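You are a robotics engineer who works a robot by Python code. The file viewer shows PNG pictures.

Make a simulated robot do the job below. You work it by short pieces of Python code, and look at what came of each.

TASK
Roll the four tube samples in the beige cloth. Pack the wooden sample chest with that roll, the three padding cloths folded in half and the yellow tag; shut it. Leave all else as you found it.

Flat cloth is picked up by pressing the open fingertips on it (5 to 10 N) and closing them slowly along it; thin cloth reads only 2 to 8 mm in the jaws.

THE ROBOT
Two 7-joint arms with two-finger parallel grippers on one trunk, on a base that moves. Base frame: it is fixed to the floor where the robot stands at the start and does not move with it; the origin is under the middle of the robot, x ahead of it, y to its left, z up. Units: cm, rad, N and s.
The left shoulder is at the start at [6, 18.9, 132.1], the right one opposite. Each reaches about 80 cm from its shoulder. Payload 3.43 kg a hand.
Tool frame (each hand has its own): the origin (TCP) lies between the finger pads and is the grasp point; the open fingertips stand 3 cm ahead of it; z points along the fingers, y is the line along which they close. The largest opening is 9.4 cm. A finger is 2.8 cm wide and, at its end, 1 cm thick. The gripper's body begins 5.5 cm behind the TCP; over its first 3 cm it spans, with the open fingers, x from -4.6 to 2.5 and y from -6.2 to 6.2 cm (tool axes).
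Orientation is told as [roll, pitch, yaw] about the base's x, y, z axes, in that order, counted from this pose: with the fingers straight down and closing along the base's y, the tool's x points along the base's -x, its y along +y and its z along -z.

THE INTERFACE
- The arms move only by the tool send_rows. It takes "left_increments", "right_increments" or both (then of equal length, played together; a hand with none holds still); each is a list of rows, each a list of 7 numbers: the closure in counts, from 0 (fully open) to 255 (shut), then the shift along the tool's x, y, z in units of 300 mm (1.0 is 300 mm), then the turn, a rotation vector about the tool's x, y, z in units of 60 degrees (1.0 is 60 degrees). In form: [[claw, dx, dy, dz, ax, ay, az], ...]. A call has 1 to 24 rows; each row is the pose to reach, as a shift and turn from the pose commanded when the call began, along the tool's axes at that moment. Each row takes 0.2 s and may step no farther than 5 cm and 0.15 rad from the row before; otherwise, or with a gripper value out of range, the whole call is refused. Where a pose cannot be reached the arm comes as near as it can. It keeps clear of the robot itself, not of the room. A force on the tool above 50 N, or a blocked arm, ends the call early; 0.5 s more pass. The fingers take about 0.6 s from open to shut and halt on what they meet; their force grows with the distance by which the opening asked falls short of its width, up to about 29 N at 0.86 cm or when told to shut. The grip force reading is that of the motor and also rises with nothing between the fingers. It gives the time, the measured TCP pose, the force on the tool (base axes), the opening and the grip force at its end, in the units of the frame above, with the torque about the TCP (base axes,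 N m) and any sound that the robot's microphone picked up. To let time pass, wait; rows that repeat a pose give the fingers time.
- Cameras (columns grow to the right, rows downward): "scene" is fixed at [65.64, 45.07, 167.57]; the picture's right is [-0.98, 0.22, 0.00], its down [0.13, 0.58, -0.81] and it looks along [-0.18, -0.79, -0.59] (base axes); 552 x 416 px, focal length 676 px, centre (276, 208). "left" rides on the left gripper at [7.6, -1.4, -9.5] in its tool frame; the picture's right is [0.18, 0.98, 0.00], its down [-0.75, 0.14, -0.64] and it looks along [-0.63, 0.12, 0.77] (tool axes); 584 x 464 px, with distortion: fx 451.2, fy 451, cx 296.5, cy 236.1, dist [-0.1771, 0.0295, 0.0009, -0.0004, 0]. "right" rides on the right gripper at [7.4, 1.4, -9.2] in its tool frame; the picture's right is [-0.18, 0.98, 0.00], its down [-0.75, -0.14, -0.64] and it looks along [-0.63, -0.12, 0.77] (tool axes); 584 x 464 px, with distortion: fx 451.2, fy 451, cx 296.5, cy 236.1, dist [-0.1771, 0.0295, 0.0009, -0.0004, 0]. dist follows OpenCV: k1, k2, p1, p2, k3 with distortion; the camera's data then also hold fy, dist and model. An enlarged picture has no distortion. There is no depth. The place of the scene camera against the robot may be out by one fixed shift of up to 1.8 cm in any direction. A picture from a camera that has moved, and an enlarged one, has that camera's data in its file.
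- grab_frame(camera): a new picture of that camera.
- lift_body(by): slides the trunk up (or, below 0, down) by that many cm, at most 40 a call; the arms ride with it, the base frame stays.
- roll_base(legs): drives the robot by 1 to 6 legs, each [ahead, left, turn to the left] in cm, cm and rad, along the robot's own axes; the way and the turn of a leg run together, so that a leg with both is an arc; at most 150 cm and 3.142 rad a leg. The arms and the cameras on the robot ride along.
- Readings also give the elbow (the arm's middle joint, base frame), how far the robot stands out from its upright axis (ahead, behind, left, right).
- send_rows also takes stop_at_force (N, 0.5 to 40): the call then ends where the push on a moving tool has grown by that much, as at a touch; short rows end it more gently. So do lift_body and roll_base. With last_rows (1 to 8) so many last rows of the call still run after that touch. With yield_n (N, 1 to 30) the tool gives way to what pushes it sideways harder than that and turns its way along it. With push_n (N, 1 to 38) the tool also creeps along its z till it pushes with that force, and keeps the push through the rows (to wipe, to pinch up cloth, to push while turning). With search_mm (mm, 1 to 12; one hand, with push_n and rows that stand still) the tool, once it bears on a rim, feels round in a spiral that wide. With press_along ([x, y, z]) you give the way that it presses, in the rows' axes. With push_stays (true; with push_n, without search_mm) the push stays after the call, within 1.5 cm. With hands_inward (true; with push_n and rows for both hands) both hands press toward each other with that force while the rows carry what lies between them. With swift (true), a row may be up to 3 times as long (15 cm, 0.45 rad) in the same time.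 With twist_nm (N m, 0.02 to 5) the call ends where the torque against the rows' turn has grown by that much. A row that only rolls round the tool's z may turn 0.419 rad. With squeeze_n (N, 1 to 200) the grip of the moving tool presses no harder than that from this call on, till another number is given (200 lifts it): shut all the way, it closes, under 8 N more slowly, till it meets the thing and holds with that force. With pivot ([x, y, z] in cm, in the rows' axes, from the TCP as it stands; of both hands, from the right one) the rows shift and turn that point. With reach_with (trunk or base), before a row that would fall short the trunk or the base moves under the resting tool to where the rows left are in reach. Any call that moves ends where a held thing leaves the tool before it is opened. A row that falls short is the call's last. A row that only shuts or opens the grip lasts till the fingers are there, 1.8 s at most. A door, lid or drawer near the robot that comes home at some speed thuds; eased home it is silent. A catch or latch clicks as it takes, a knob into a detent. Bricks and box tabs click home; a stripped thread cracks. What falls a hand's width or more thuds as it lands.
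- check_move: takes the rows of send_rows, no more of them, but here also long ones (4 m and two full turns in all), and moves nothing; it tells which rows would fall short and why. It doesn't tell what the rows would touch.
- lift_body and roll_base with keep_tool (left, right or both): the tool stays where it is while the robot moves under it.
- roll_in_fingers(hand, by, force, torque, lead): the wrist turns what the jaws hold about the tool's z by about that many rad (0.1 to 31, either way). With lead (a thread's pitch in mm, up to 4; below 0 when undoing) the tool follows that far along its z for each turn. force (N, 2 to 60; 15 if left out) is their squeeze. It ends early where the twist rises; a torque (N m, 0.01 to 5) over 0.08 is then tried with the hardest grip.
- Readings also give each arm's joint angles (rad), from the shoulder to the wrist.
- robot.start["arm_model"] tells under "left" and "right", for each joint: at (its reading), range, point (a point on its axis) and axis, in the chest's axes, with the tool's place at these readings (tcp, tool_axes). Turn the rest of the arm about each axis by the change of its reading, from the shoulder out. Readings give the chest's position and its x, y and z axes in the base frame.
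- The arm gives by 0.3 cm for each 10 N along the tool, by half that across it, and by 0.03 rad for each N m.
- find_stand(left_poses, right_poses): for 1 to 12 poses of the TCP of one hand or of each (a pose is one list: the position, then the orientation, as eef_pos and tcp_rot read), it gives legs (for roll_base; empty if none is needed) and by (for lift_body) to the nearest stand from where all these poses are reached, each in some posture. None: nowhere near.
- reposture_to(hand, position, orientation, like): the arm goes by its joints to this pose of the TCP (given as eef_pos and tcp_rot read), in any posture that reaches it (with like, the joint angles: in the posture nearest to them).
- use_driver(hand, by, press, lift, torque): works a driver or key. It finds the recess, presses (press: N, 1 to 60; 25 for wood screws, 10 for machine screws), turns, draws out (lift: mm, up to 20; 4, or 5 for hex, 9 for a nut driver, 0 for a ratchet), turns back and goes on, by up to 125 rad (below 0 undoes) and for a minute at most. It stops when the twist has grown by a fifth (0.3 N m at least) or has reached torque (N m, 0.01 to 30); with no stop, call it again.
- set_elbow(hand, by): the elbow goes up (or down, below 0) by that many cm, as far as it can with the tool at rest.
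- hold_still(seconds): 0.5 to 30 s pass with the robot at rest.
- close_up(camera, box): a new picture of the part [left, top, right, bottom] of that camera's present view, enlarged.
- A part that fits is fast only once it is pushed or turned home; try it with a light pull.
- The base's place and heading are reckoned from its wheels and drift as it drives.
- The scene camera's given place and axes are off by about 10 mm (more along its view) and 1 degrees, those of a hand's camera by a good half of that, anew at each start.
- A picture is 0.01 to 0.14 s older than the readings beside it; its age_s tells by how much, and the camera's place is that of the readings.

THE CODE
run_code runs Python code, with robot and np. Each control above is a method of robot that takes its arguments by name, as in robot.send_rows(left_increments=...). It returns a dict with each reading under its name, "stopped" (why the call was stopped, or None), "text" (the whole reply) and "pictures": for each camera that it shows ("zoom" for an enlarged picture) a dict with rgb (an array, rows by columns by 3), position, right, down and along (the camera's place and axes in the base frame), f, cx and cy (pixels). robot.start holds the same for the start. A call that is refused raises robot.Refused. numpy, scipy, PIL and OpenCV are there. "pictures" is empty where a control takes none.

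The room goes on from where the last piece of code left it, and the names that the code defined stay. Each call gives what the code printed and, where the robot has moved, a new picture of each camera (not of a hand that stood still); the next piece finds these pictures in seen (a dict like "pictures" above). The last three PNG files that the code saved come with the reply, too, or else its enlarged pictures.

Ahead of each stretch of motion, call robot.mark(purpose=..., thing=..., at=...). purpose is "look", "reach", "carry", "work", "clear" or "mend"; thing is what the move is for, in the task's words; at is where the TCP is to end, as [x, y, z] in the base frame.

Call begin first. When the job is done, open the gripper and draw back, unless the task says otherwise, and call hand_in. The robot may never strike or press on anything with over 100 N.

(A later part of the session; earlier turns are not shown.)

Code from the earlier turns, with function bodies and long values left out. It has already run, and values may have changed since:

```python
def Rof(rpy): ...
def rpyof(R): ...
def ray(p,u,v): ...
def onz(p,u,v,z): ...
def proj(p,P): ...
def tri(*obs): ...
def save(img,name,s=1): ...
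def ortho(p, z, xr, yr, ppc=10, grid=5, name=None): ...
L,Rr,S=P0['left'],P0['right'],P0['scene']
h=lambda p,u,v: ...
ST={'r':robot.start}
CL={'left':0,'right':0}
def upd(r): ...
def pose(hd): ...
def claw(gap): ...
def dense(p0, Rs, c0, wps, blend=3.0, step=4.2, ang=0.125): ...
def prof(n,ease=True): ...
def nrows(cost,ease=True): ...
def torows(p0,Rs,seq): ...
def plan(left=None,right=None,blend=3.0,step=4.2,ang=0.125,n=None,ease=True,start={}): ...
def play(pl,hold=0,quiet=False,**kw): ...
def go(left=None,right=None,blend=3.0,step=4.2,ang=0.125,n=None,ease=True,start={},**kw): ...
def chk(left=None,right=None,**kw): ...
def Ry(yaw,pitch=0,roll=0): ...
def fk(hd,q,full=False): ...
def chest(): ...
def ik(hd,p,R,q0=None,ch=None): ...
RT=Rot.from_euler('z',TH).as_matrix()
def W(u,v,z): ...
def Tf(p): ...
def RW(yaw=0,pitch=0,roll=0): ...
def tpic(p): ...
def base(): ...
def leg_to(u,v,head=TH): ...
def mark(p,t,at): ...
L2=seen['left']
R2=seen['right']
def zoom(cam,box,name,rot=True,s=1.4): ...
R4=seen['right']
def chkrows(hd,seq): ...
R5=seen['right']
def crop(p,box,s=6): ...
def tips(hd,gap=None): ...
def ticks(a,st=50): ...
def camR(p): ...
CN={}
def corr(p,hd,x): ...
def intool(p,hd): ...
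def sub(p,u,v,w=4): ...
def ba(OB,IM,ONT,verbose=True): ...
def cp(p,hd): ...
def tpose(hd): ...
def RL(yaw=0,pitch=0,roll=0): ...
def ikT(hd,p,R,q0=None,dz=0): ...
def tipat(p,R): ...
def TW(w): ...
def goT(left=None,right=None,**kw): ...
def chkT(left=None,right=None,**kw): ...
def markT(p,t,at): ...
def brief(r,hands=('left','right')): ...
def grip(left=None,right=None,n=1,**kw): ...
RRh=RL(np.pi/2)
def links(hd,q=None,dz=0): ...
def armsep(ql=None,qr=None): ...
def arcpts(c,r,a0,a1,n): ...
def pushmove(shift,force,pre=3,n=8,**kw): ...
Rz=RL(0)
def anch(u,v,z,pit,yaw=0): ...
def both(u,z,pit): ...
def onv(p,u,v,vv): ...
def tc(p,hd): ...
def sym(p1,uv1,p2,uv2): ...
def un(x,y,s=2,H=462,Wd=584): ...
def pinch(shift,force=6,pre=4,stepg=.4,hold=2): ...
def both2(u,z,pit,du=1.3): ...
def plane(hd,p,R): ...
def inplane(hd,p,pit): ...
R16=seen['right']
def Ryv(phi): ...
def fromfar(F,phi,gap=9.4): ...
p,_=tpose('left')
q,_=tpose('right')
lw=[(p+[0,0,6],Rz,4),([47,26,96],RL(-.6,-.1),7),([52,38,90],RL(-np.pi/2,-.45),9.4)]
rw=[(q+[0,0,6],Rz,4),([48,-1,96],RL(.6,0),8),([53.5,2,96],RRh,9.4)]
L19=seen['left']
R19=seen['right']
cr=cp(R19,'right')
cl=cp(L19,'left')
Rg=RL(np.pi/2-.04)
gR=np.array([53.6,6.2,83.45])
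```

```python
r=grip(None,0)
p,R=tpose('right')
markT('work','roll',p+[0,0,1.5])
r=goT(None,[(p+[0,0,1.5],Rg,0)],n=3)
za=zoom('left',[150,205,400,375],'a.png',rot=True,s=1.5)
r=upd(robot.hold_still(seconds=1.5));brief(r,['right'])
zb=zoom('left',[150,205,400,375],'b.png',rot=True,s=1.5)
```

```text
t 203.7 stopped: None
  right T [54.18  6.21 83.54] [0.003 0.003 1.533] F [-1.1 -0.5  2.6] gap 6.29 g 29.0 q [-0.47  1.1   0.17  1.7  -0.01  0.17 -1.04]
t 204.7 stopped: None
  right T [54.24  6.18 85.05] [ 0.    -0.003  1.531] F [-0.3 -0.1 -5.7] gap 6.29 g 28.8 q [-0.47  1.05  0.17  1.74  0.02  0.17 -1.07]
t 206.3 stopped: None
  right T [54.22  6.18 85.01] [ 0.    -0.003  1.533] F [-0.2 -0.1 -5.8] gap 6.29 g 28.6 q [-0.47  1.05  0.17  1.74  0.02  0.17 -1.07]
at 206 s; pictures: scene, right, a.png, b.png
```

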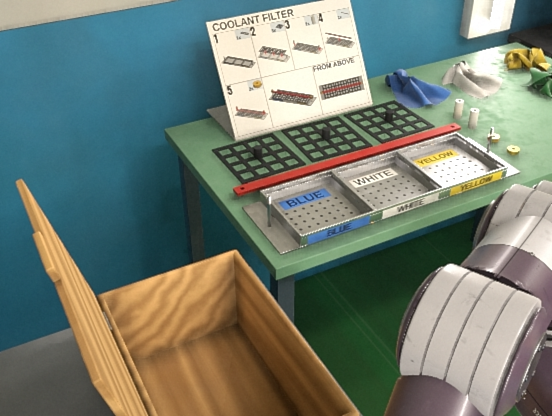

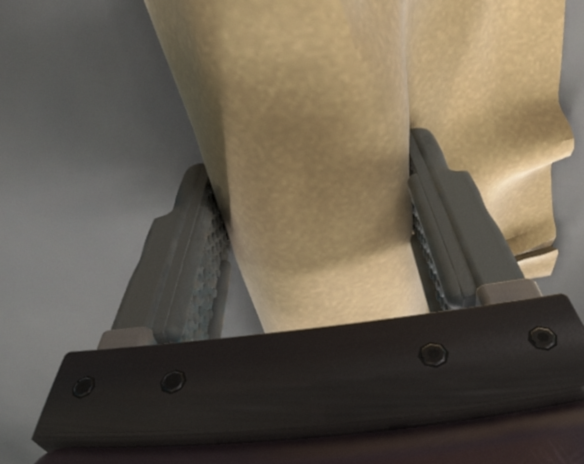

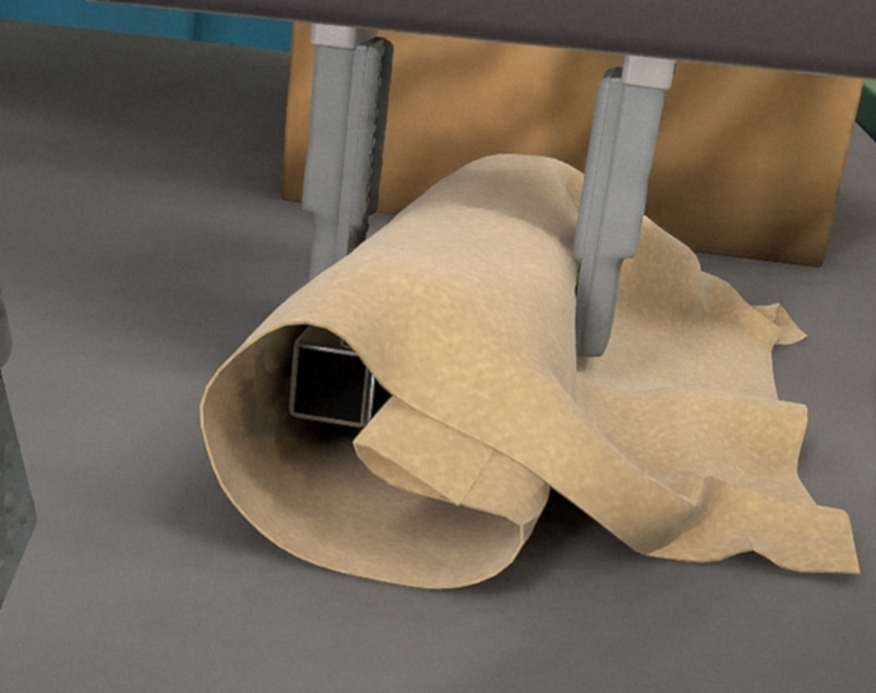

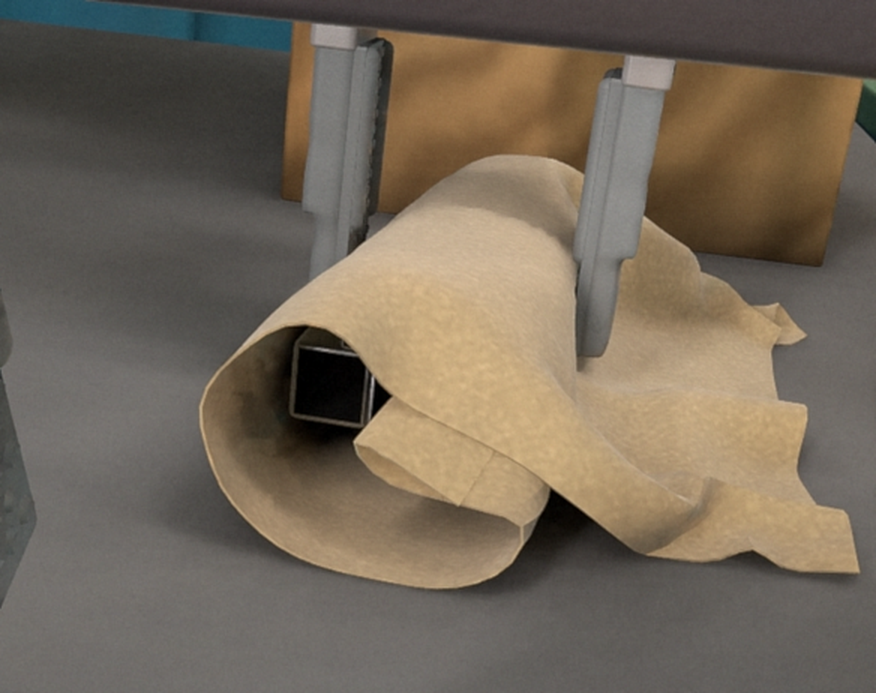

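```python
markT('work','roll',[58,6.2,91.5])
r=goT(None,[([58,6.2,91.5],Rg,0)],step=1.5)
zoom('left',[170,205,440,400],'a.png',rot=True,s=1.7);
```

```text
t 208.1 stopped: None
  right T [57.93  6.17 91.53] [ 0.    -0.003  1.533] F [-0.1 -0.2 -5.7] gap 6.29 g 28.4 q [-0.43  0.94  0.1   1.73  0.01  0.37 -1.1 ]
at 208 s; pictures: scene, right, a.png
```

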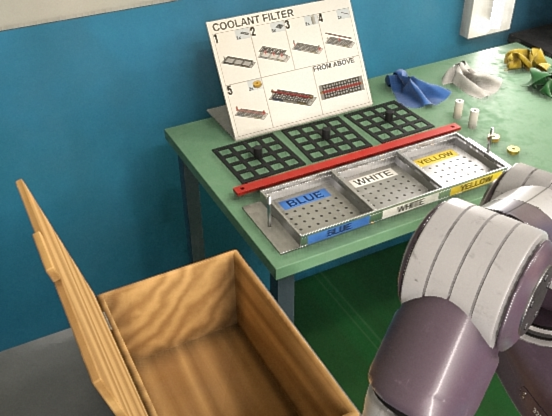

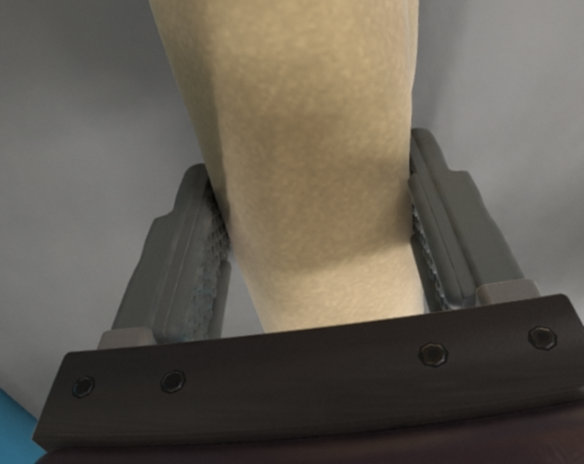

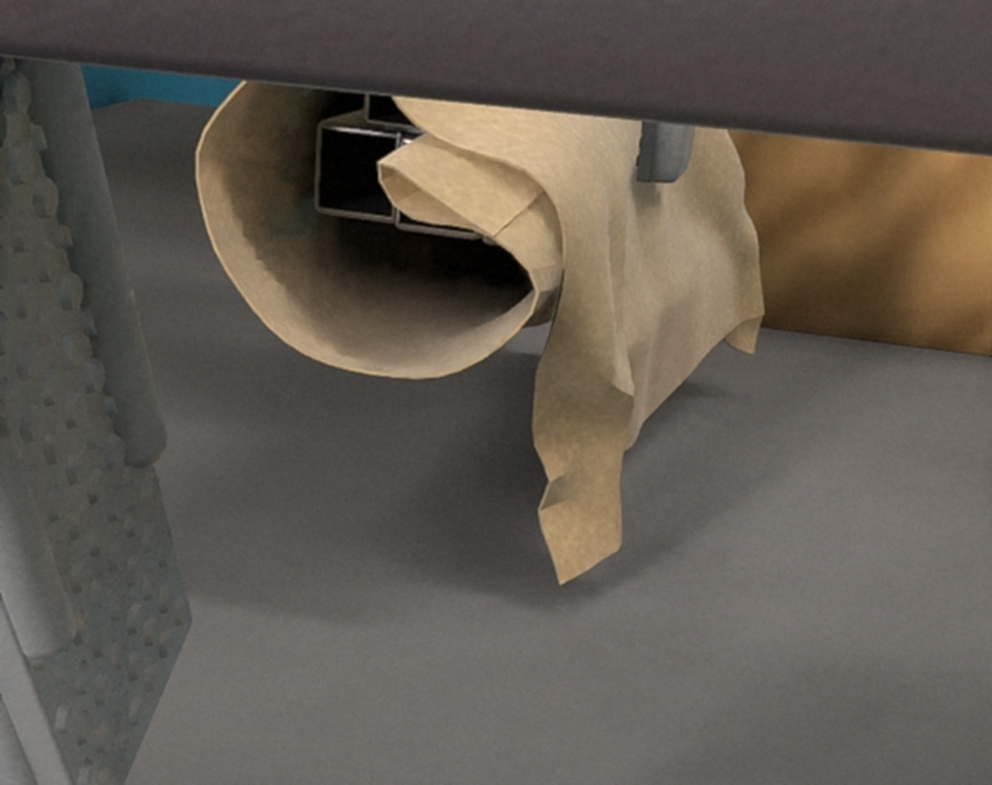

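```python
cl=cp(L19,'left');print('left face bottom',onz(cl,162.5,316,80.05).round(1),onz(cl,319,336,80.05).round(1))
print('R16',onz(cp(R16,'right'),82,160,79.85).round(1))
r2=cp(R2,'right');r0=cp(Rr,'right')
for n,u,v in [('NL',272,46),('FL',313,232),('FR',52,268),('inNL',264,52)]: print('R2',n,onz(r2,u,v,97.0).round(1))
for n,u,v in [('NL',497.5,86),('NR',193.5,211),('FR',280,323.5)]: print('R0',n,onz(r0,u,v,97.0).round(1))
print('NL top',tri((cp(L,'left'),125,117.5),(r0,497.5,86),(r2,272,44),(cp(R4,'right'),165,47)))
print('FL top',tri((cp(L,'left'),190,296),(r2,313,232),(cp(R4,'right'),238,258),(cp(R5,'right'),225,215)))
print('FR top',tri((r0,280,323.5),(r2,52,268)))
print('floor FR',tri((r0,286,249),(r2,95,199)))
save(R2['rgb'],'a.png',2)
```

```text
left face bottom [ 41.6 -16.3  80. ] [ 64.8 -15.9  80. ]
R16 [ 63.8 -16.8  79.8]
R2 NL [ 41.6 -16.9  97. ]
R2 FL [ 64.6 -16.6  97. ]
R2 FR [ 64.8 -53.3  97. ]
R2 inNL [ 42.1 -17.8  97. ]
R0 NL [ 41.  -17.2  97. ]
R0 NR [ 41.4 -53.4  97. ]
R0 FR [ 64.4 -53.5  97. ]
NL top (array([ 41.641, -17.066,  96.633]), [0.39, 0.36, 0.16, 0.19])
FL top (array([ 63.89 , -16.57 ,  97.555]), [0.28, 0.18, 0.28, 0.17])
FR top (array([ 65.455, -54.064,  96.074]), [0.07, 0.07])
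floor FR (array([ 65.462, -53.421,  79.318]), [0.06, 0.06])
at 208 s; pictures: a.png
```

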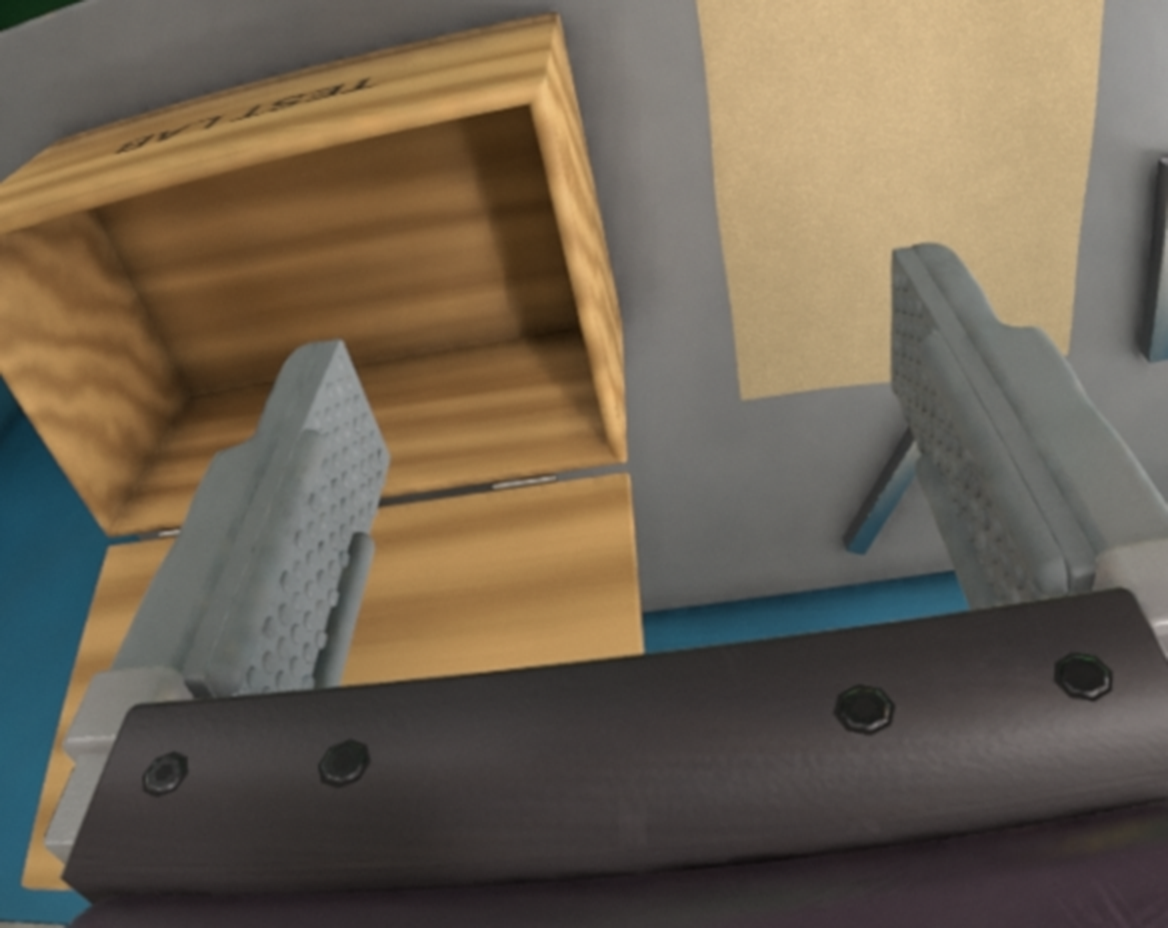

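```python
markT('carry','roll',[49,-35,84.3])
r=upd(robot.lift_body(by=9));brief(r,['right'])
if not r['stopped']:
    p,R=tpose('right')
    rw=[([55,3,110],RRh,0),([54,-16,110.5],RRh,0),([54,-34.8,110],RRh,0)]
    chkT(None,rw,step=3)
    r=goT(None,rw,step=3,blend=4)
```

```text
t 210.1 stopped: None
  right T [ 57.95   6.22 100.41] [ 0.    -0.003  1.533] F [-0.2 -0.3 -5.8] gap 6.29 g 28.7 q [-0.43  0.95  0.08  1.74  0.01  0.37 -1.1 ]
18 every row is in reach
t 214.8 stopped: None
  right T [ 53.68 -34.81 110.18] [-0.002  0.002  1.568] F [-0.2 -0.1 -5.7] gap 6.29 g 28.9 q [ 0.62  0.68  0.08  1.83  0.    0.55 -2.18]
at 215 s; pictures: scene, right, left
```

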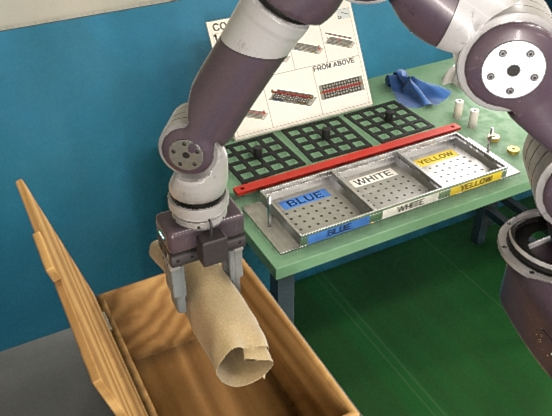

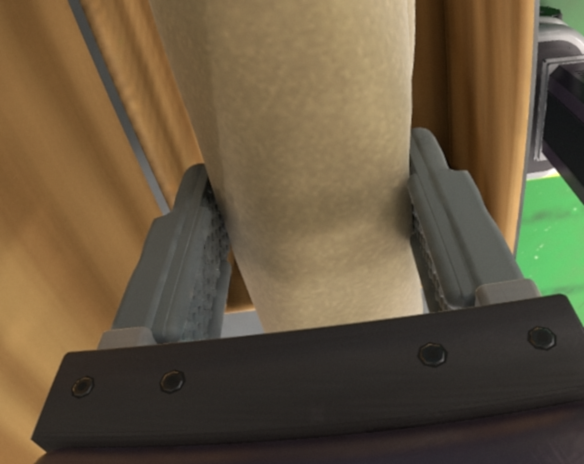

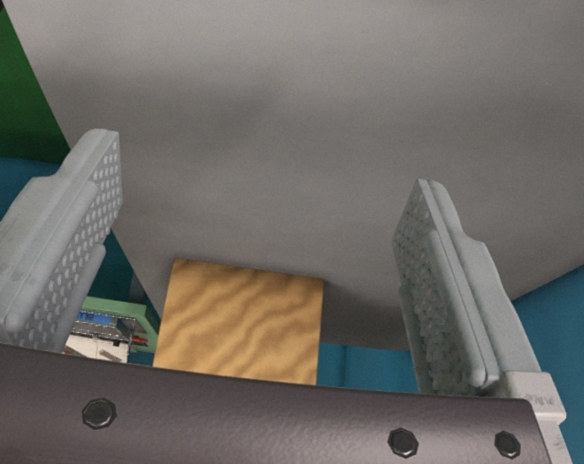

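```python
R20=seen['right'];S20=seen['scene']
a=ortho(cp(R20,'right'),97,(36,70),(-42,-10),22,2.5,'a.png')
zoom('scene',[130,190,330,400],'b.png',rot=False,s=1.6);
```

```text
at 215 s; pictures: a.png, b.png
```

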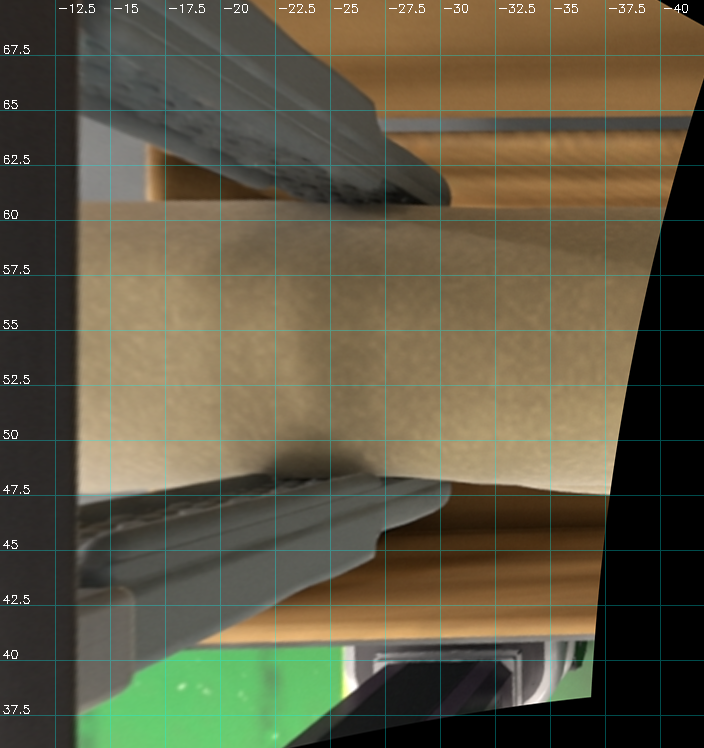

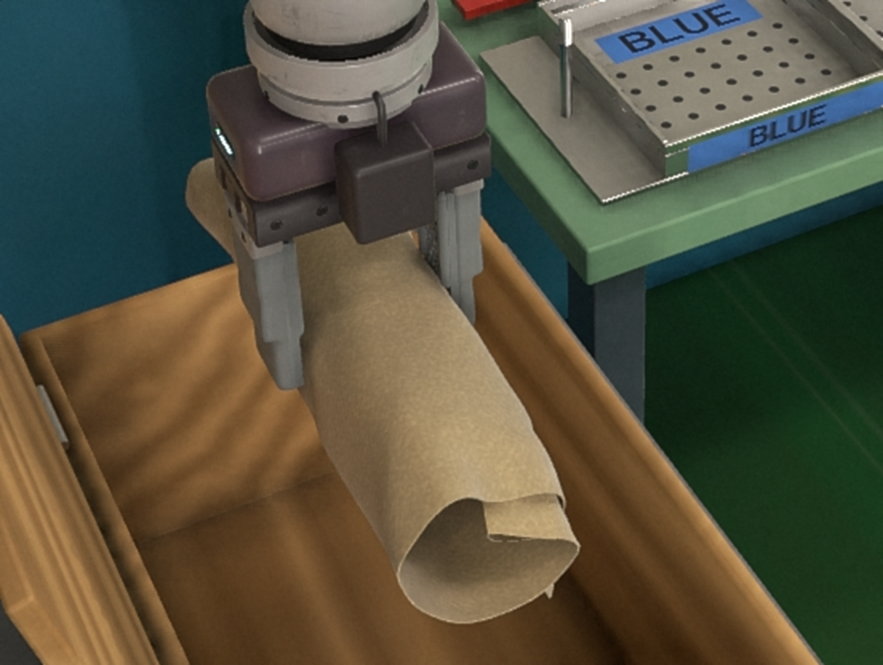

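```python
vv=-34.9
rw=[([56.2,vv,98],RRh,0),([56.2,vv,90.3],RRh,0)]
r=goT(None,rw,step=3,blend=3)
if not r['stopped']:
    rw=[([54,vv,89.6],RRh,0),([51.5,vv,88.3],RRh,0),([49.6,vv,86.5],RRh,0),([48.8,vv,85.1],RRh,0)]
    r=goT(None,rw,step=1.3,blend=1)
zoom('scene',[130,240,330,416],'b.png',rot=False,s=1.6);
```

```text
t 217.3 stopped: None
  right T [ 56.23 -34.85  90.28] [-0.002  0.002  1.568] F [-0.2 -0.1 -5.6] gap 6.29 g 29.2 q [ 0.58  1.21  0.18  1.44  0.    0.3  -2.14]
t 219.5 stopped: None
  right T [ 48.8  -34.91  85.1 ] [-0.002  0.     1.568] F [-0.5 -0.2 -5.1] gap 6.29 g 29.1 q [ 0.7   1.3   0.2   1.57  0.03  0.06 -2.29]
at 220 s; pictures: scene, right, b.png
```

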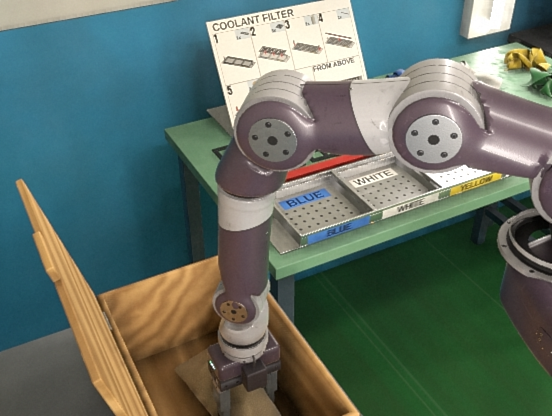

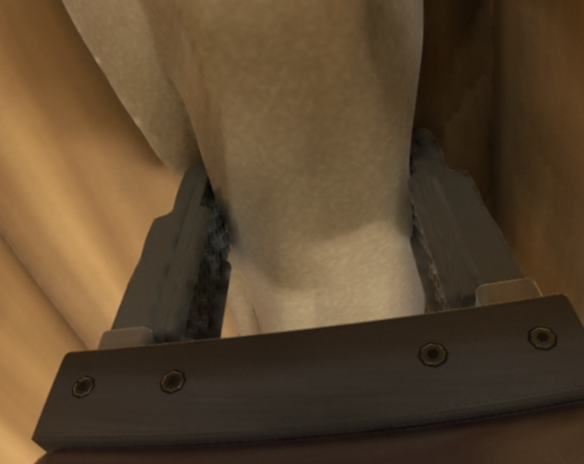

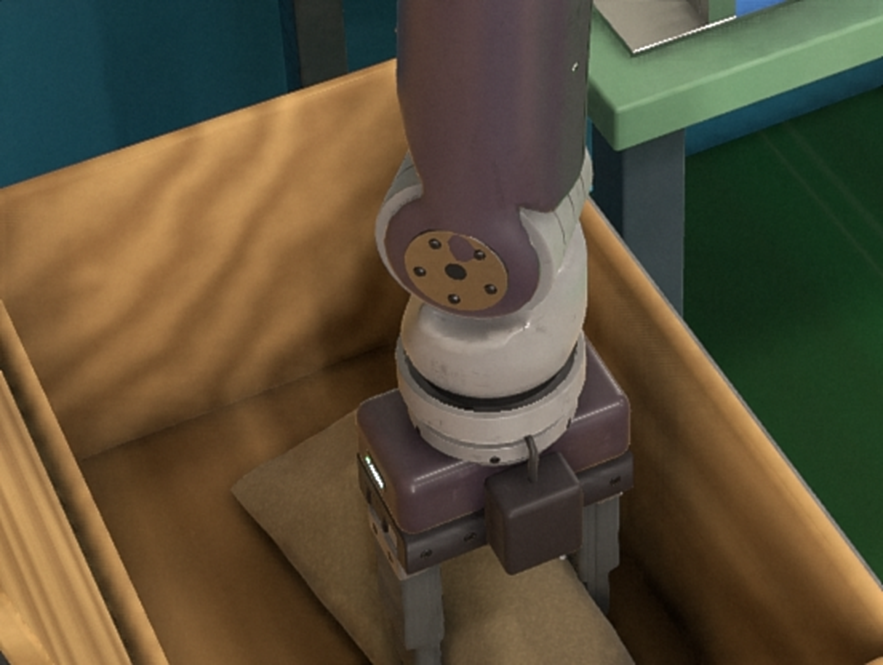

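```python
r=goT(None,[([48.8,vv,83.7],RRh,0)],step=.35,ease=False,stop_at_force=5.5)
```

```text
t 220.9 stopped: stopped in row 4 (right hand): the force on the tool changed by as much as was asked; the commanded pose now lies on the row's line, as far along as the tool got
  right T [ 48.75 -34.88  84.7 ] [-0.002  0.     1.568] F [-0.2 -0.1 -4.1] gap 6.29 g 28.4 q [ 0.7   1.32  0.2   1.56  0.03  0.06 -2.28]
   ["stopped in row 4 (right hand): the force on the tool changed by as much as was asked; the commanded pose now lies on the row's line, as far along as the tool got"]
at 221 s; pictures: scene, right
```

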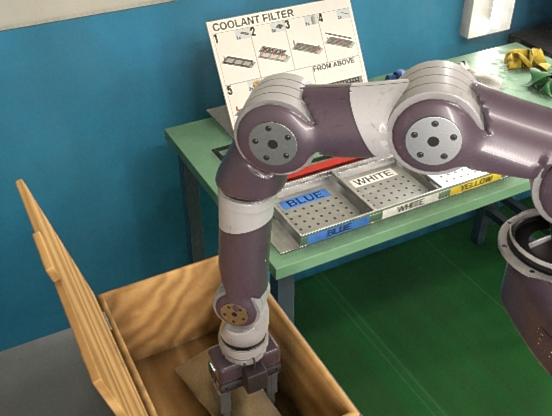

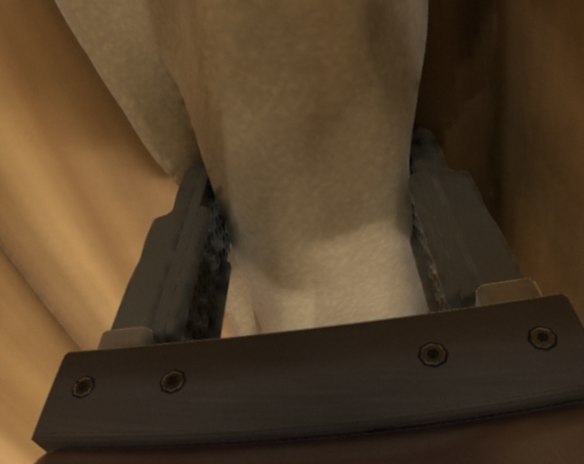

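```python
r=goT(None,[([48.75,vv,84.55],RRh,0)],n=1)
r=grip(None,7.8)
markT('clear','roll',[50,-38,110])
lw=[([46,40,101],RL(-.6,-.2),6),([40,50,100],RL(0,0),5)]
rw=[([48.9,vv,94],RRh,7.8),([51,-41,110],RRh,9.4)]
chkT(lw,rw,step=2.5)
r=goT(lw,rw,step=2.5,ang=.14)
zoom('scene',[130,240,330,416],'b.png',rot=False,s=1.6);
```

```text
t 225.4 stopped: None
  right T [ 48.76 -34.88  84.66] [0.    0.    1.575] F [-0.3 -0.2  0.3] gap 6.29 g 28.6 q [ 0.7   1.32  0.2   1.56  0.01  0.07 -2.28]
t 226.6 stopped: None
  right T [ 48.8  -34.84  84.64] [0.002 0.    1.577] F [-0.2 -0.1  0.2] gap 7.79 g 0.0 q [ 0.69  1.32  0.2   1.55  0.01  0.07 -2.27]
15 every row is in reach
t 230.8 stopped: None
  left T [39.85 49.88 99.88] [ 0.002 -0.002 -0.005] F [-0.4  0.5  0.1] gap 4.96 g 0.0 q [ 0.87  0.95 -0.09  2.27 -1.11 -0.    0.23]
  right T [ 51.   -41.11 109.79] [0.007 0.    1.568] F [-0.1 -0.1  0.3] gap 9.18 g 0.0 q [ 0.77  0.76  0.04  1.75 -0.01  0.6  -2.33]
at 231 s; pictures: scene, right, left, b.png
```

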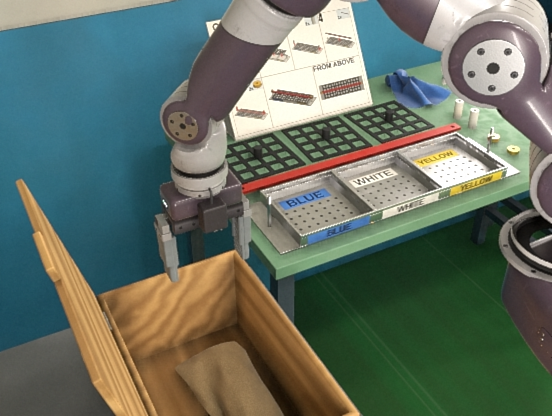

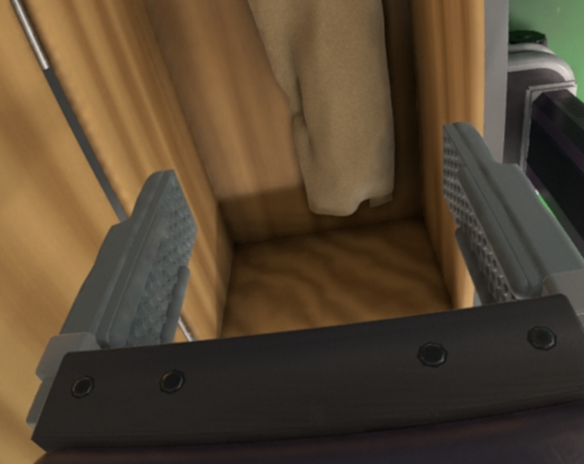

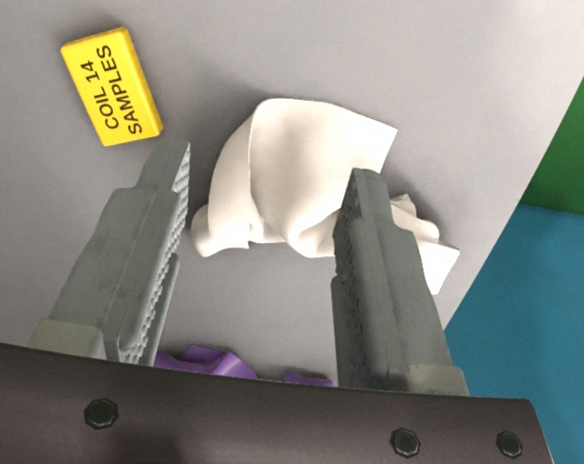

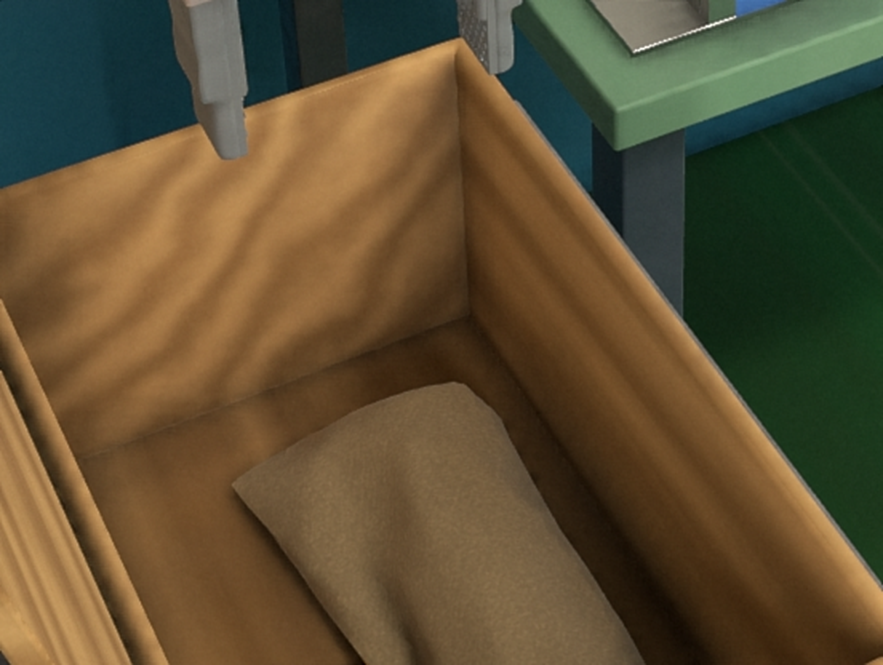

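```python
R21=seen['right'];L21=seen['left']
zoom('right',[190,0,450,250],'a.png',rot=True,s=1.5);zw=zoom('left',[180,80,480,310],'b.png',rot=True,s=1.8)
ortho(cp(R21,'right'),82.5,(38,68),(-50,-14),20,2.5,'c.png');
```

```text
at 231 s; pictures: a.png, b.png, c.png
```

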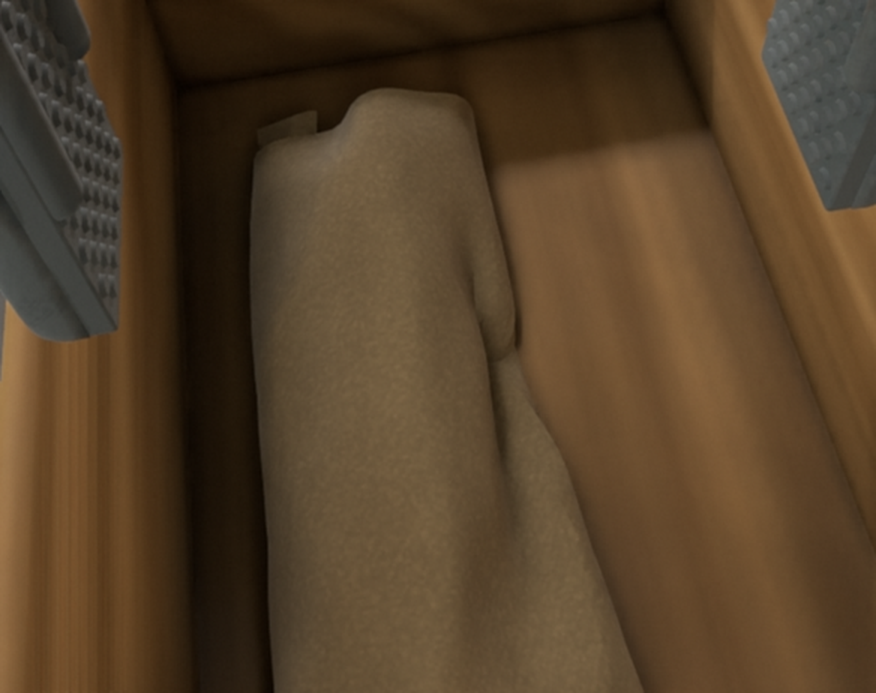

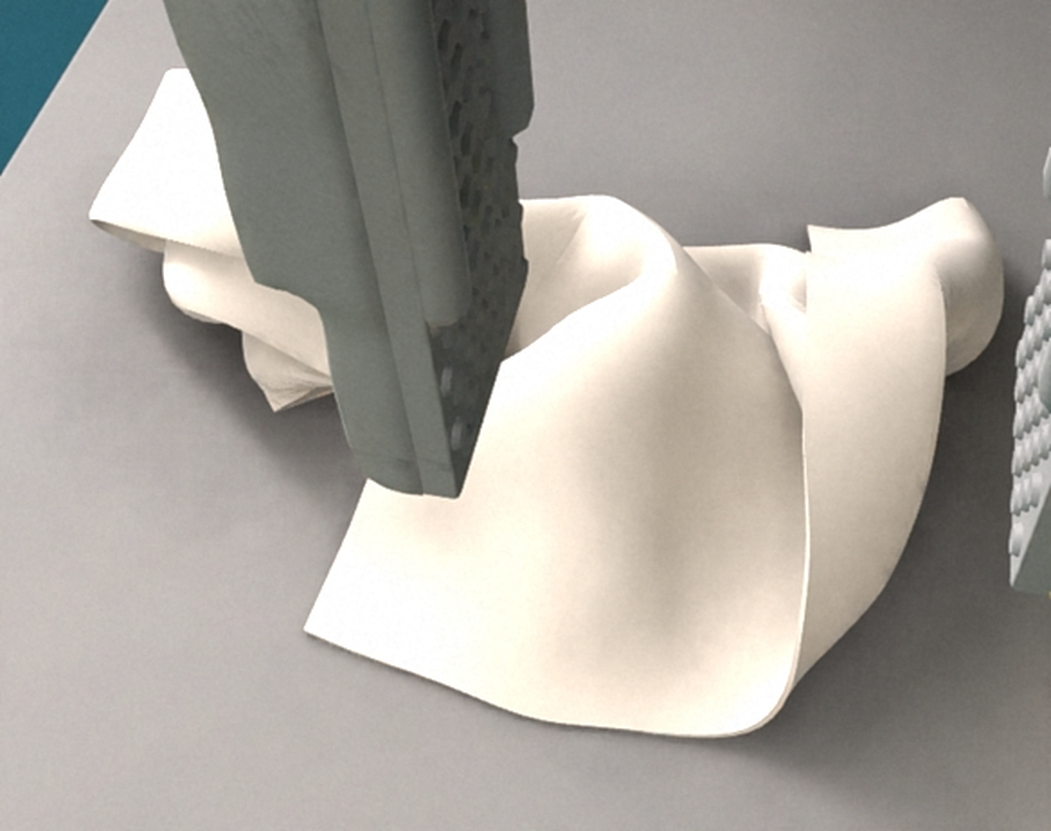

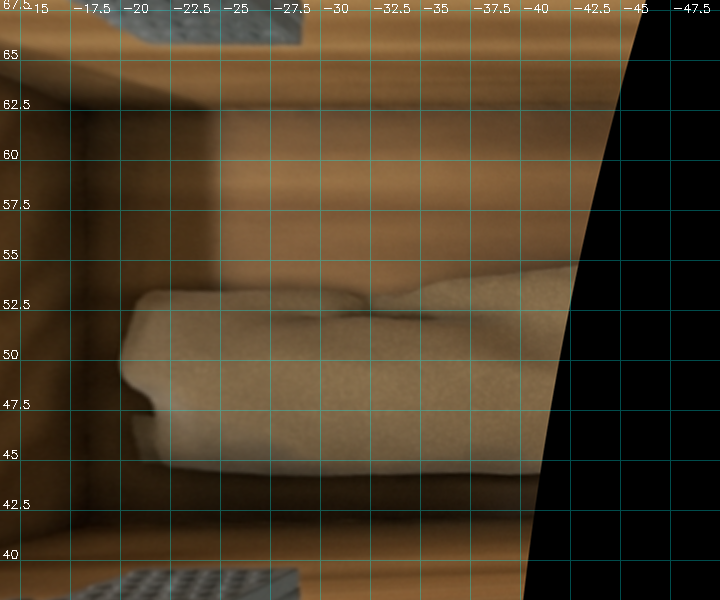

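```python
c=cp(zw,'left')
W1=onz(c,*un(305,630,1.8),80.2);e1=onz(c,*un(450,686,1.8),80.2);e2=onz(c,*un(368,480,1.8),80.2)
print(W1,(e1-W1),np.arctan2(*(e1-W1)[1::-1]),(e2-W1),np.arctan2(*(e2-W1)[1::-1]))
print('W2',onz(c,*un(808,226,1.8),80.3))
save(np.hstack([ortho(cp(L21,'left'),80.5,(38,68),(40,74),16,2.5),ortho(cp(L2,'left'),80.5,(38,68),(40,74),16,2.5)]),'a.png')
```

```text
[44.414 59.13  80.2  ] [-0.655 -3.289  0.   ] -1.7675087719409825 [ 3.734 -0.209  0.   ] -0.05577956378252678
W2 [57.347 50.104 80.3  ]
at 231 s; pictures: a.png
```

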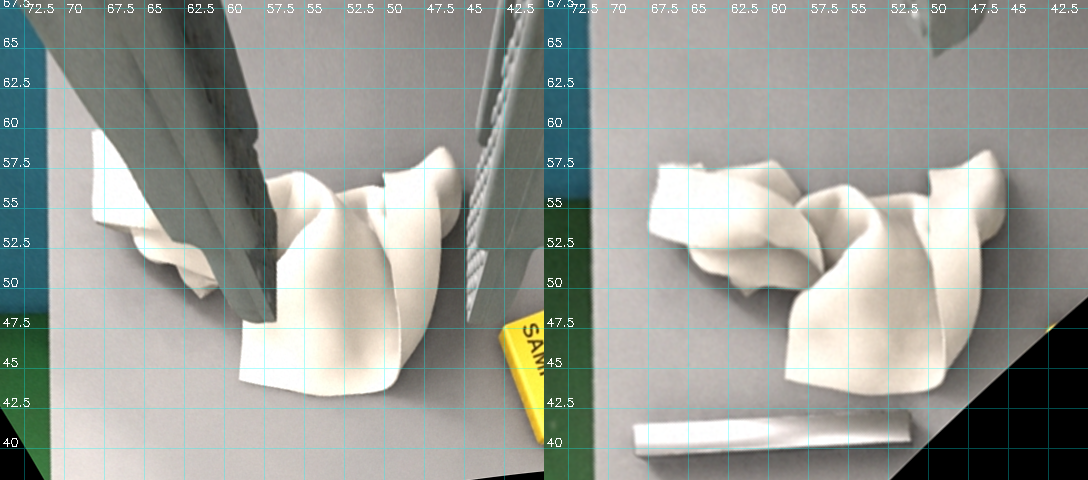

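```python
Rw=RL(-.08);G=2.8;gw=np.array([45.7,56.75,83.7])
lw=[(gw+[-1,-1,7],Rw,G),(gw,Rw,G)]
rw=[([48,-28,111],RL(1.3,-.3),7),([40,-10,108],RL(1.0,-.95),6)]
chkT(lw,rw)
markT('reach','white padding cloth',gw)
r=goT(lw,rw)
```

```text
11 left hand would fall short: row 1 (row 1: the arm can't take that pose from this posture; short by 1.1 cm and 0.0 rad; another posture of the arm reaches the last pose; with reach_with the robot looks for a place from which the rows are in reach)
right hand would fall short: row 11 (row 11: joint 2, 6, 7 at its end (1 is at the shoulder); short by 1.3 cm and 0.052 rad; another posture of the arm reaches the last pose; with reach_with the robot looks for a place from which the rows are in reach)
t 232.1 stopped: None
  left T [39.83 49.91 99.8 ] [ 0.002 -0.002 -0.005] F [-0.1  0.1  0.1] gap 4.96 g 0.1 q [ 0.87  0.96 -0.09  2.27 -1.11 -0.    0.23]
  right T [ 50.56 -39.17 109.98] [-0.003 -0.042  1.533] F [-0.2 -0.   0.3] gap 9.18 g 0.0 q [ 0.76  0.72  0.06  1.8   0.06  0.59 -2.34]
   ["left hand out of reach, approached as far as the arm can: row 1 (row 1: the arm can't take that pose from this posture; short by 1.1 cm and 0.0 rad)"]
at 232 s; pictures: scene, right
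```

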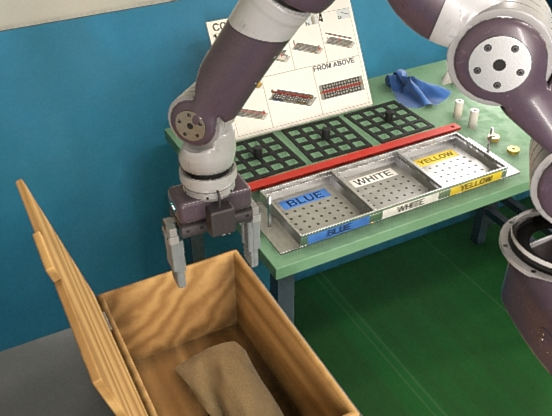

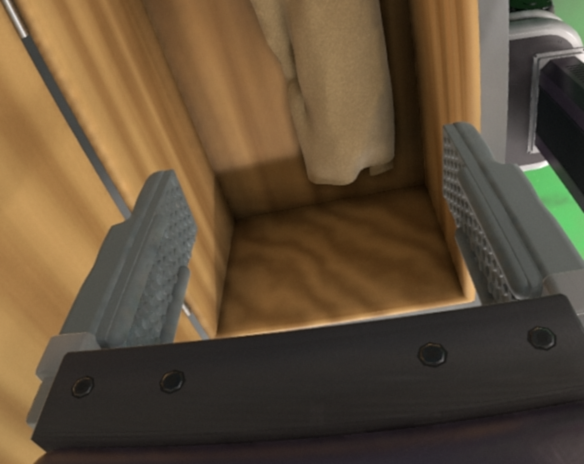

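```python
def ok(left=None,right=None,**kw):
    pl=plan(None if left is None else TW(left),None if right is None else TW(right),**{k:v for k,v in kw.items() if k in('blend','step','ang','n','ease')});args={}
    for hd,(p0,Rs,seq) in pl.items():
        if len(seq)>24: seq=[seq[i] for i in np.round(np.linspace(0,len(seq)-1,24)).astype(int)]
        args[hd+'_increments']=torows(p0,Rs,seq)
    t=robot.check_move(**args)['text'];good='every row is in reach' in t
    if not good: print('CHECK:',t)
    return good
def sgo(left=None,right=None,**kw):
    if not ok(left,right,**kw): raise RuntimeError('not in reach')
    r=goT(left,right,**kw)
    if r['stopped'] or 'out of reach' in r['text'] or 'leant' in r['text']: raise RuntimeError('stopped: see above')
    return r
def sols(hd,p,R,dz=0):
    out=[]
    for j5,j6 in ((0,.5),(0,-.5),(1.5,-1),(-1.5,-1),(1.5,.6),(-1.5,.6)):
        for j7 in (-2,0,2):
            q,e=ikT(hd,p,R,[0,.7,.4,1.8,j5,j6,j7],dz)
            if e<.05 and not any(np.abs(q[4:]-o[4:]).max()<.7 for o in out): out.append(q)
    return out
def repost(hd,p,R,like):
    r=upd(robot.reposture_to(hand=hd,position=[float(x) for x in RT@np.array(p,float)],orientation=[float(x) for x in rpyof(RT@R)],like=[float(x) for x in like]));brief(r,[hd]);return r
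print('left',[q.round(2) for q in sols('left',gw+[0,0,3],Rw)])
print('right view',[q.round(2) for q in sols('right',[50,-2,104],RL(1.15,-.95))])
print('right grasp',[q.round(2) for q in sols('right',[57,15,100],RL(1.3,-1.2))])
print('right final',[q.round(2) for q in sols('right',[55,-5,112],RL(np.pi/2,0))])
print('left hang',[q.round(2) for q in sols('left',[57,18,122],RL(-.3,-.4))])
```

```text
left [array([ 0.86,  1.21,  0.37,  1.35,  0.  ,  0.22, -0.95])]
right view [array([ 0.25,  0.07,  1.55,  1.39,  1.65,  0.93, -2.98]), array([ 0.25,  0.73,  0.6 ,  2.06, -1.24, -1.01, -0.28])]
right grasp [array([-0.24,  0.94,  0.77,  1.38, -1.06, -1.18,  0.04])]
right final [array([-0.18,  0.41,  0.32,  1.92,  0.  ,  0.49, -1.39])]
left hang [array([-0.21,  0.14,  0.2 ,  2.15,  0.15,  0.26, -0.24])]
at 232 s; pictures: none, as the robot has not moved
```

```python
def fkT(hd,q):
    c,A=chest();P,R=fk(hd,q);return Tf(A@P+c),RT.T@A@R
def simj(hd,q1):
    q0=np.array(ST['r'][hd+'_joint angles'])
    for s in np.linspace(0,1,7):
        P,R=fkT(hd,q0+(q1-q0)*s);print('  tip',(P+3*R[:,2]).round(0),'cam',(P+R@CN[hd][0]).round(0),end=';')
    print()
ql=sols('left',gw+[-.5,0,5],Rw)[0];simj('left',ql)
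pv=np.array([50,-2,106.]);Rv=RL(1.15,-.95);qr=[q for q in sols('right',pv,Rv) if q[5]<0][0];print(qr);simj('right',qr)
```

```text
tip [40. 50. 97.] cam [ 32.  48. 109.];  tip [41. 52. 95.] cam [ 33.  50. 108.];  tip [41. 54. 93.] cam [ 34.  52. 106.];  tip [42. 55. 91.] cam [ 35.  53. 104.];  tip [43. 56. 89.] cam [ 36.  54. 102.];  tip [44. 57. 88.] cam [ 37.  55. 100.];  tip [45. 57. 86.] cam [38. 56. 98.];
[ 0.251  0.665  0.571  2.116 -1.255 -1.002 -0.246]
  tip [ 51. -39. 107.] cam [ 49. -47. 119.];  tip [ 52. -38. 104.] cam [ 49. -44. 117.];  tip [ 55. -35. 102.] cam [ 50. -41. 115.];  tip [ 58. -29. 101.] cam [ 51. -36. 111.];  tip [ 59. -20. 100.] cam [ 51. -29. 108.];  tip [ 57. -10. 101.] cam [ 49. -21. 106.];  tip [ 51.   0. 104.] cam [ 44. -12. 105.];
at 232 s; pictures: none, as the robot has not moved
```

```python
markT('reach','white padding cloth',gw)
r=repost('left',gw+[-.5,0,5],Rw,ql);CL['left']=claw(r['left_finger_gap'])
r=sgo([(gw,Rw,G)],None,step=2)
zoom('left',[150,60,420,280],'a.png',rot=True,s=1.4);
c=cp(seen['left'],'left') if False else None
```

```text
t 233.8 stopped: None
  left T [45.14 56.73 88.69] [ 0.002  0.002 -0.082] F [-0.5  0.2  0. ] gap 4.96 g 0.0 q [ 0.87  1.12  0.4   1.4  -0.    0.22 -0.96]
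t 235.0 stopped: None
  left T [45.66 56.74 83.71] [-0.005 -0.002 -0.08 ] F [-0.3  0.3  0.5] gap 2.79 g 0.0 q [ 0.87  1.29  0.38  1.25  0.03  0.22 -0.98]
at 235 s; pictures: scene, left, a.png
```

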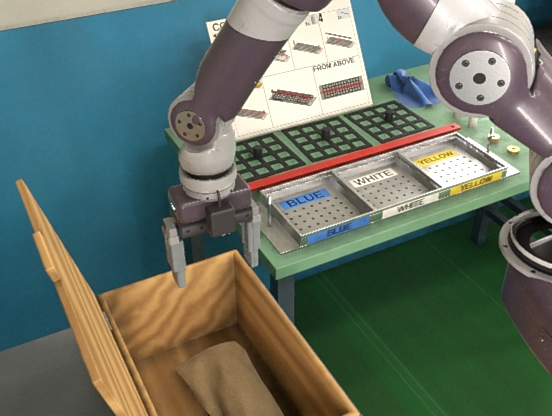

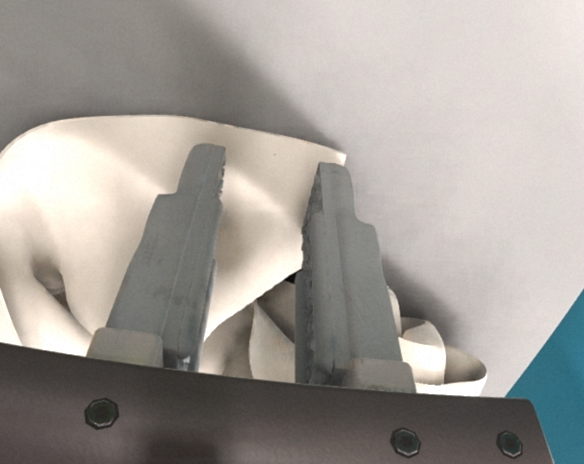

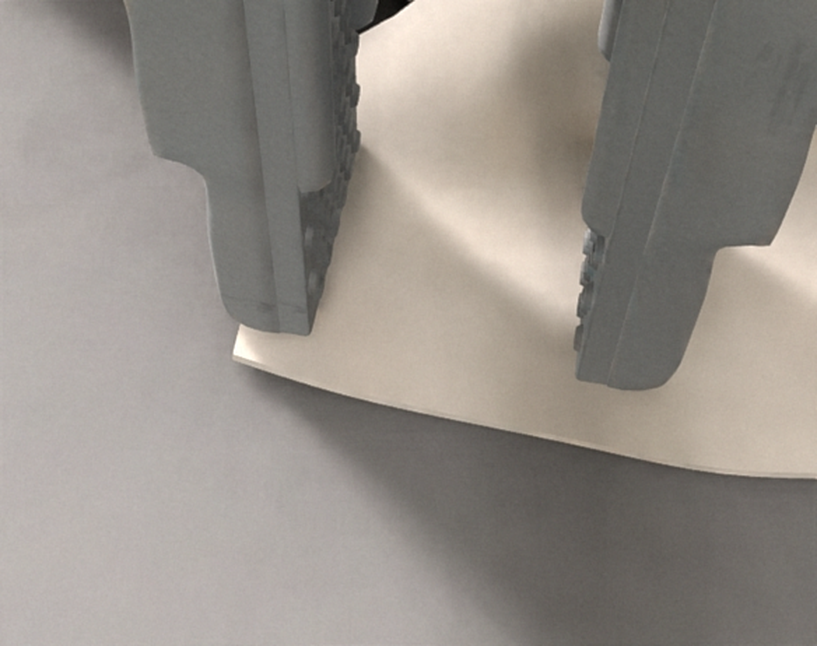

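```python
markT('work','white padding cloth',gw+[0,0,-.4])
r=pinch({'left':[0,0,0]})
if r['left_finger_gap']>0.08:
    p,R=tpose('left')
    lw=[(p+[2,-1,10],R,0),([49,46,113],RL(-.1,-.2),0),([56,20,122],RL(-.2,-.4),0)]
    rw=[([48,-28,113],RL(1.4,-.05),8),([46,-16,113],RL(1.25,-.1),6)]
    markT('carry','white padding cloth',lw[-1][0])
    r=sgo(lw,rw,step=3.6,blend=5)
```

```text
t 239.7 stopped: None
  left T [45.78 56.78 83.37] [ 0.002 -0.002 -0.082] F [-0.   0.2  4.2] gap 0.24 g 28.8 q [ 0.86  1.31  0.38  1.24  0.01  0.22 -0.96]
t 244.5 stopped: None
  left T [ 56.14  20.14 121.92] [-0.    -0.396 -0.191] F [-0.4  0.2  0.1] gap 0.24 g 29.1 q [-0.17  0.18  0.05  2.27  0.06  0.24 -0.09]
  right T [ 46.09 -16.01 113.06] [-0.003 -0.101  1.252] F [-0.3  0.1  0.5] gap 6.05 g 0.1 q [ 0.26  0.34  0.08  2.44  0.35  0.3  -1.84]
at 245 s; pictures: scene, right, left
```

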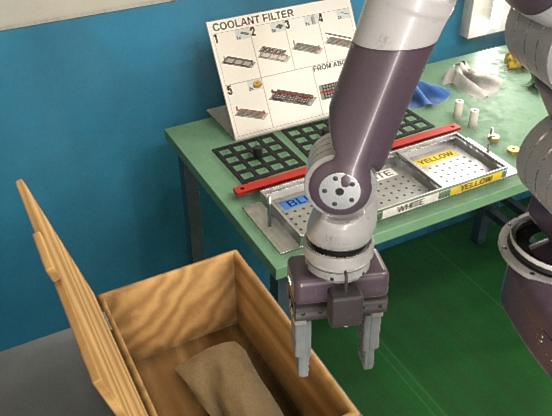

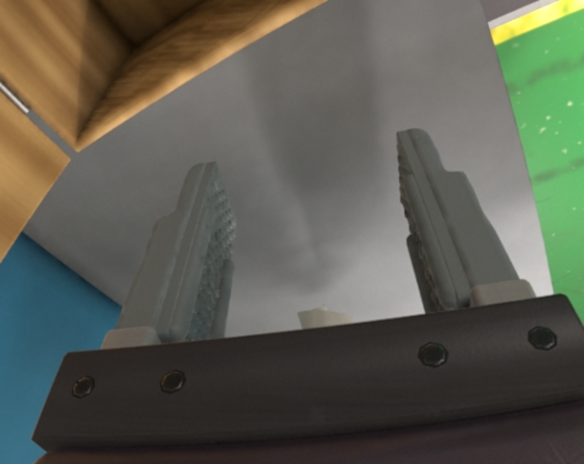

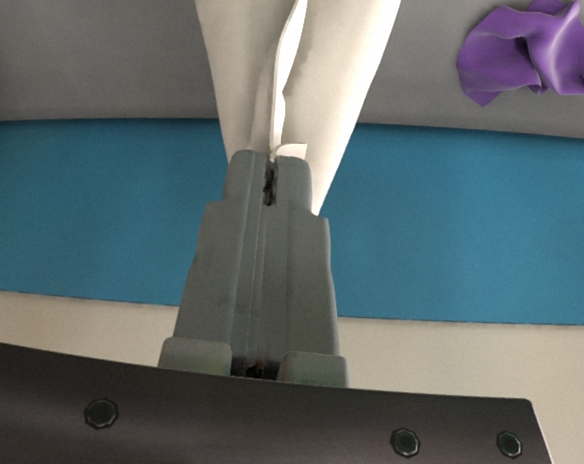

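```python
pv=np.array([49,-4,105.]);Rv=RL(1.25,-.9);qr=[q for q in sols('right',pv,Rv) if q[5]<0][0];print(qr);simj('right',qr)
markT('reach','white padding cloth',pv)
r=repost('right',pv,Rv,qr)
```

```text
[ 0.321  0.716  0.476  2.131 -1.421 -0.915 -0.23 ]
  tip [ 46. -16. 110.] cam [ 42. -24. 121.];  tip [ 48. -19. 108.] cam [ 43. -25. 120.];  tip [ 51. -20. 106.] cam [ 45. -26. 117.];  tip [ 54. -17. 104.] cam [ 47. -25. 114.];  tip [ 55. -13. 102.] cam [ 47. -23. 110.];  tip [ 54.  -7. 102.] cam [ 47. -19. 107.];  tip [ 50.  -2. 103.] cam [ 44. -15. 105.];
t 246.9 stopped: None
  right T [ 48.96  -4.08 105.04] [-0.002 -0.896  1.252] F [0.1 2.8 1.1] gap 6.05 g 0.1 q [ 0.32  0.73  0.45  2.15 -1.41 -0.91 -0.25]
at 247 s; pictures: scene, right
```

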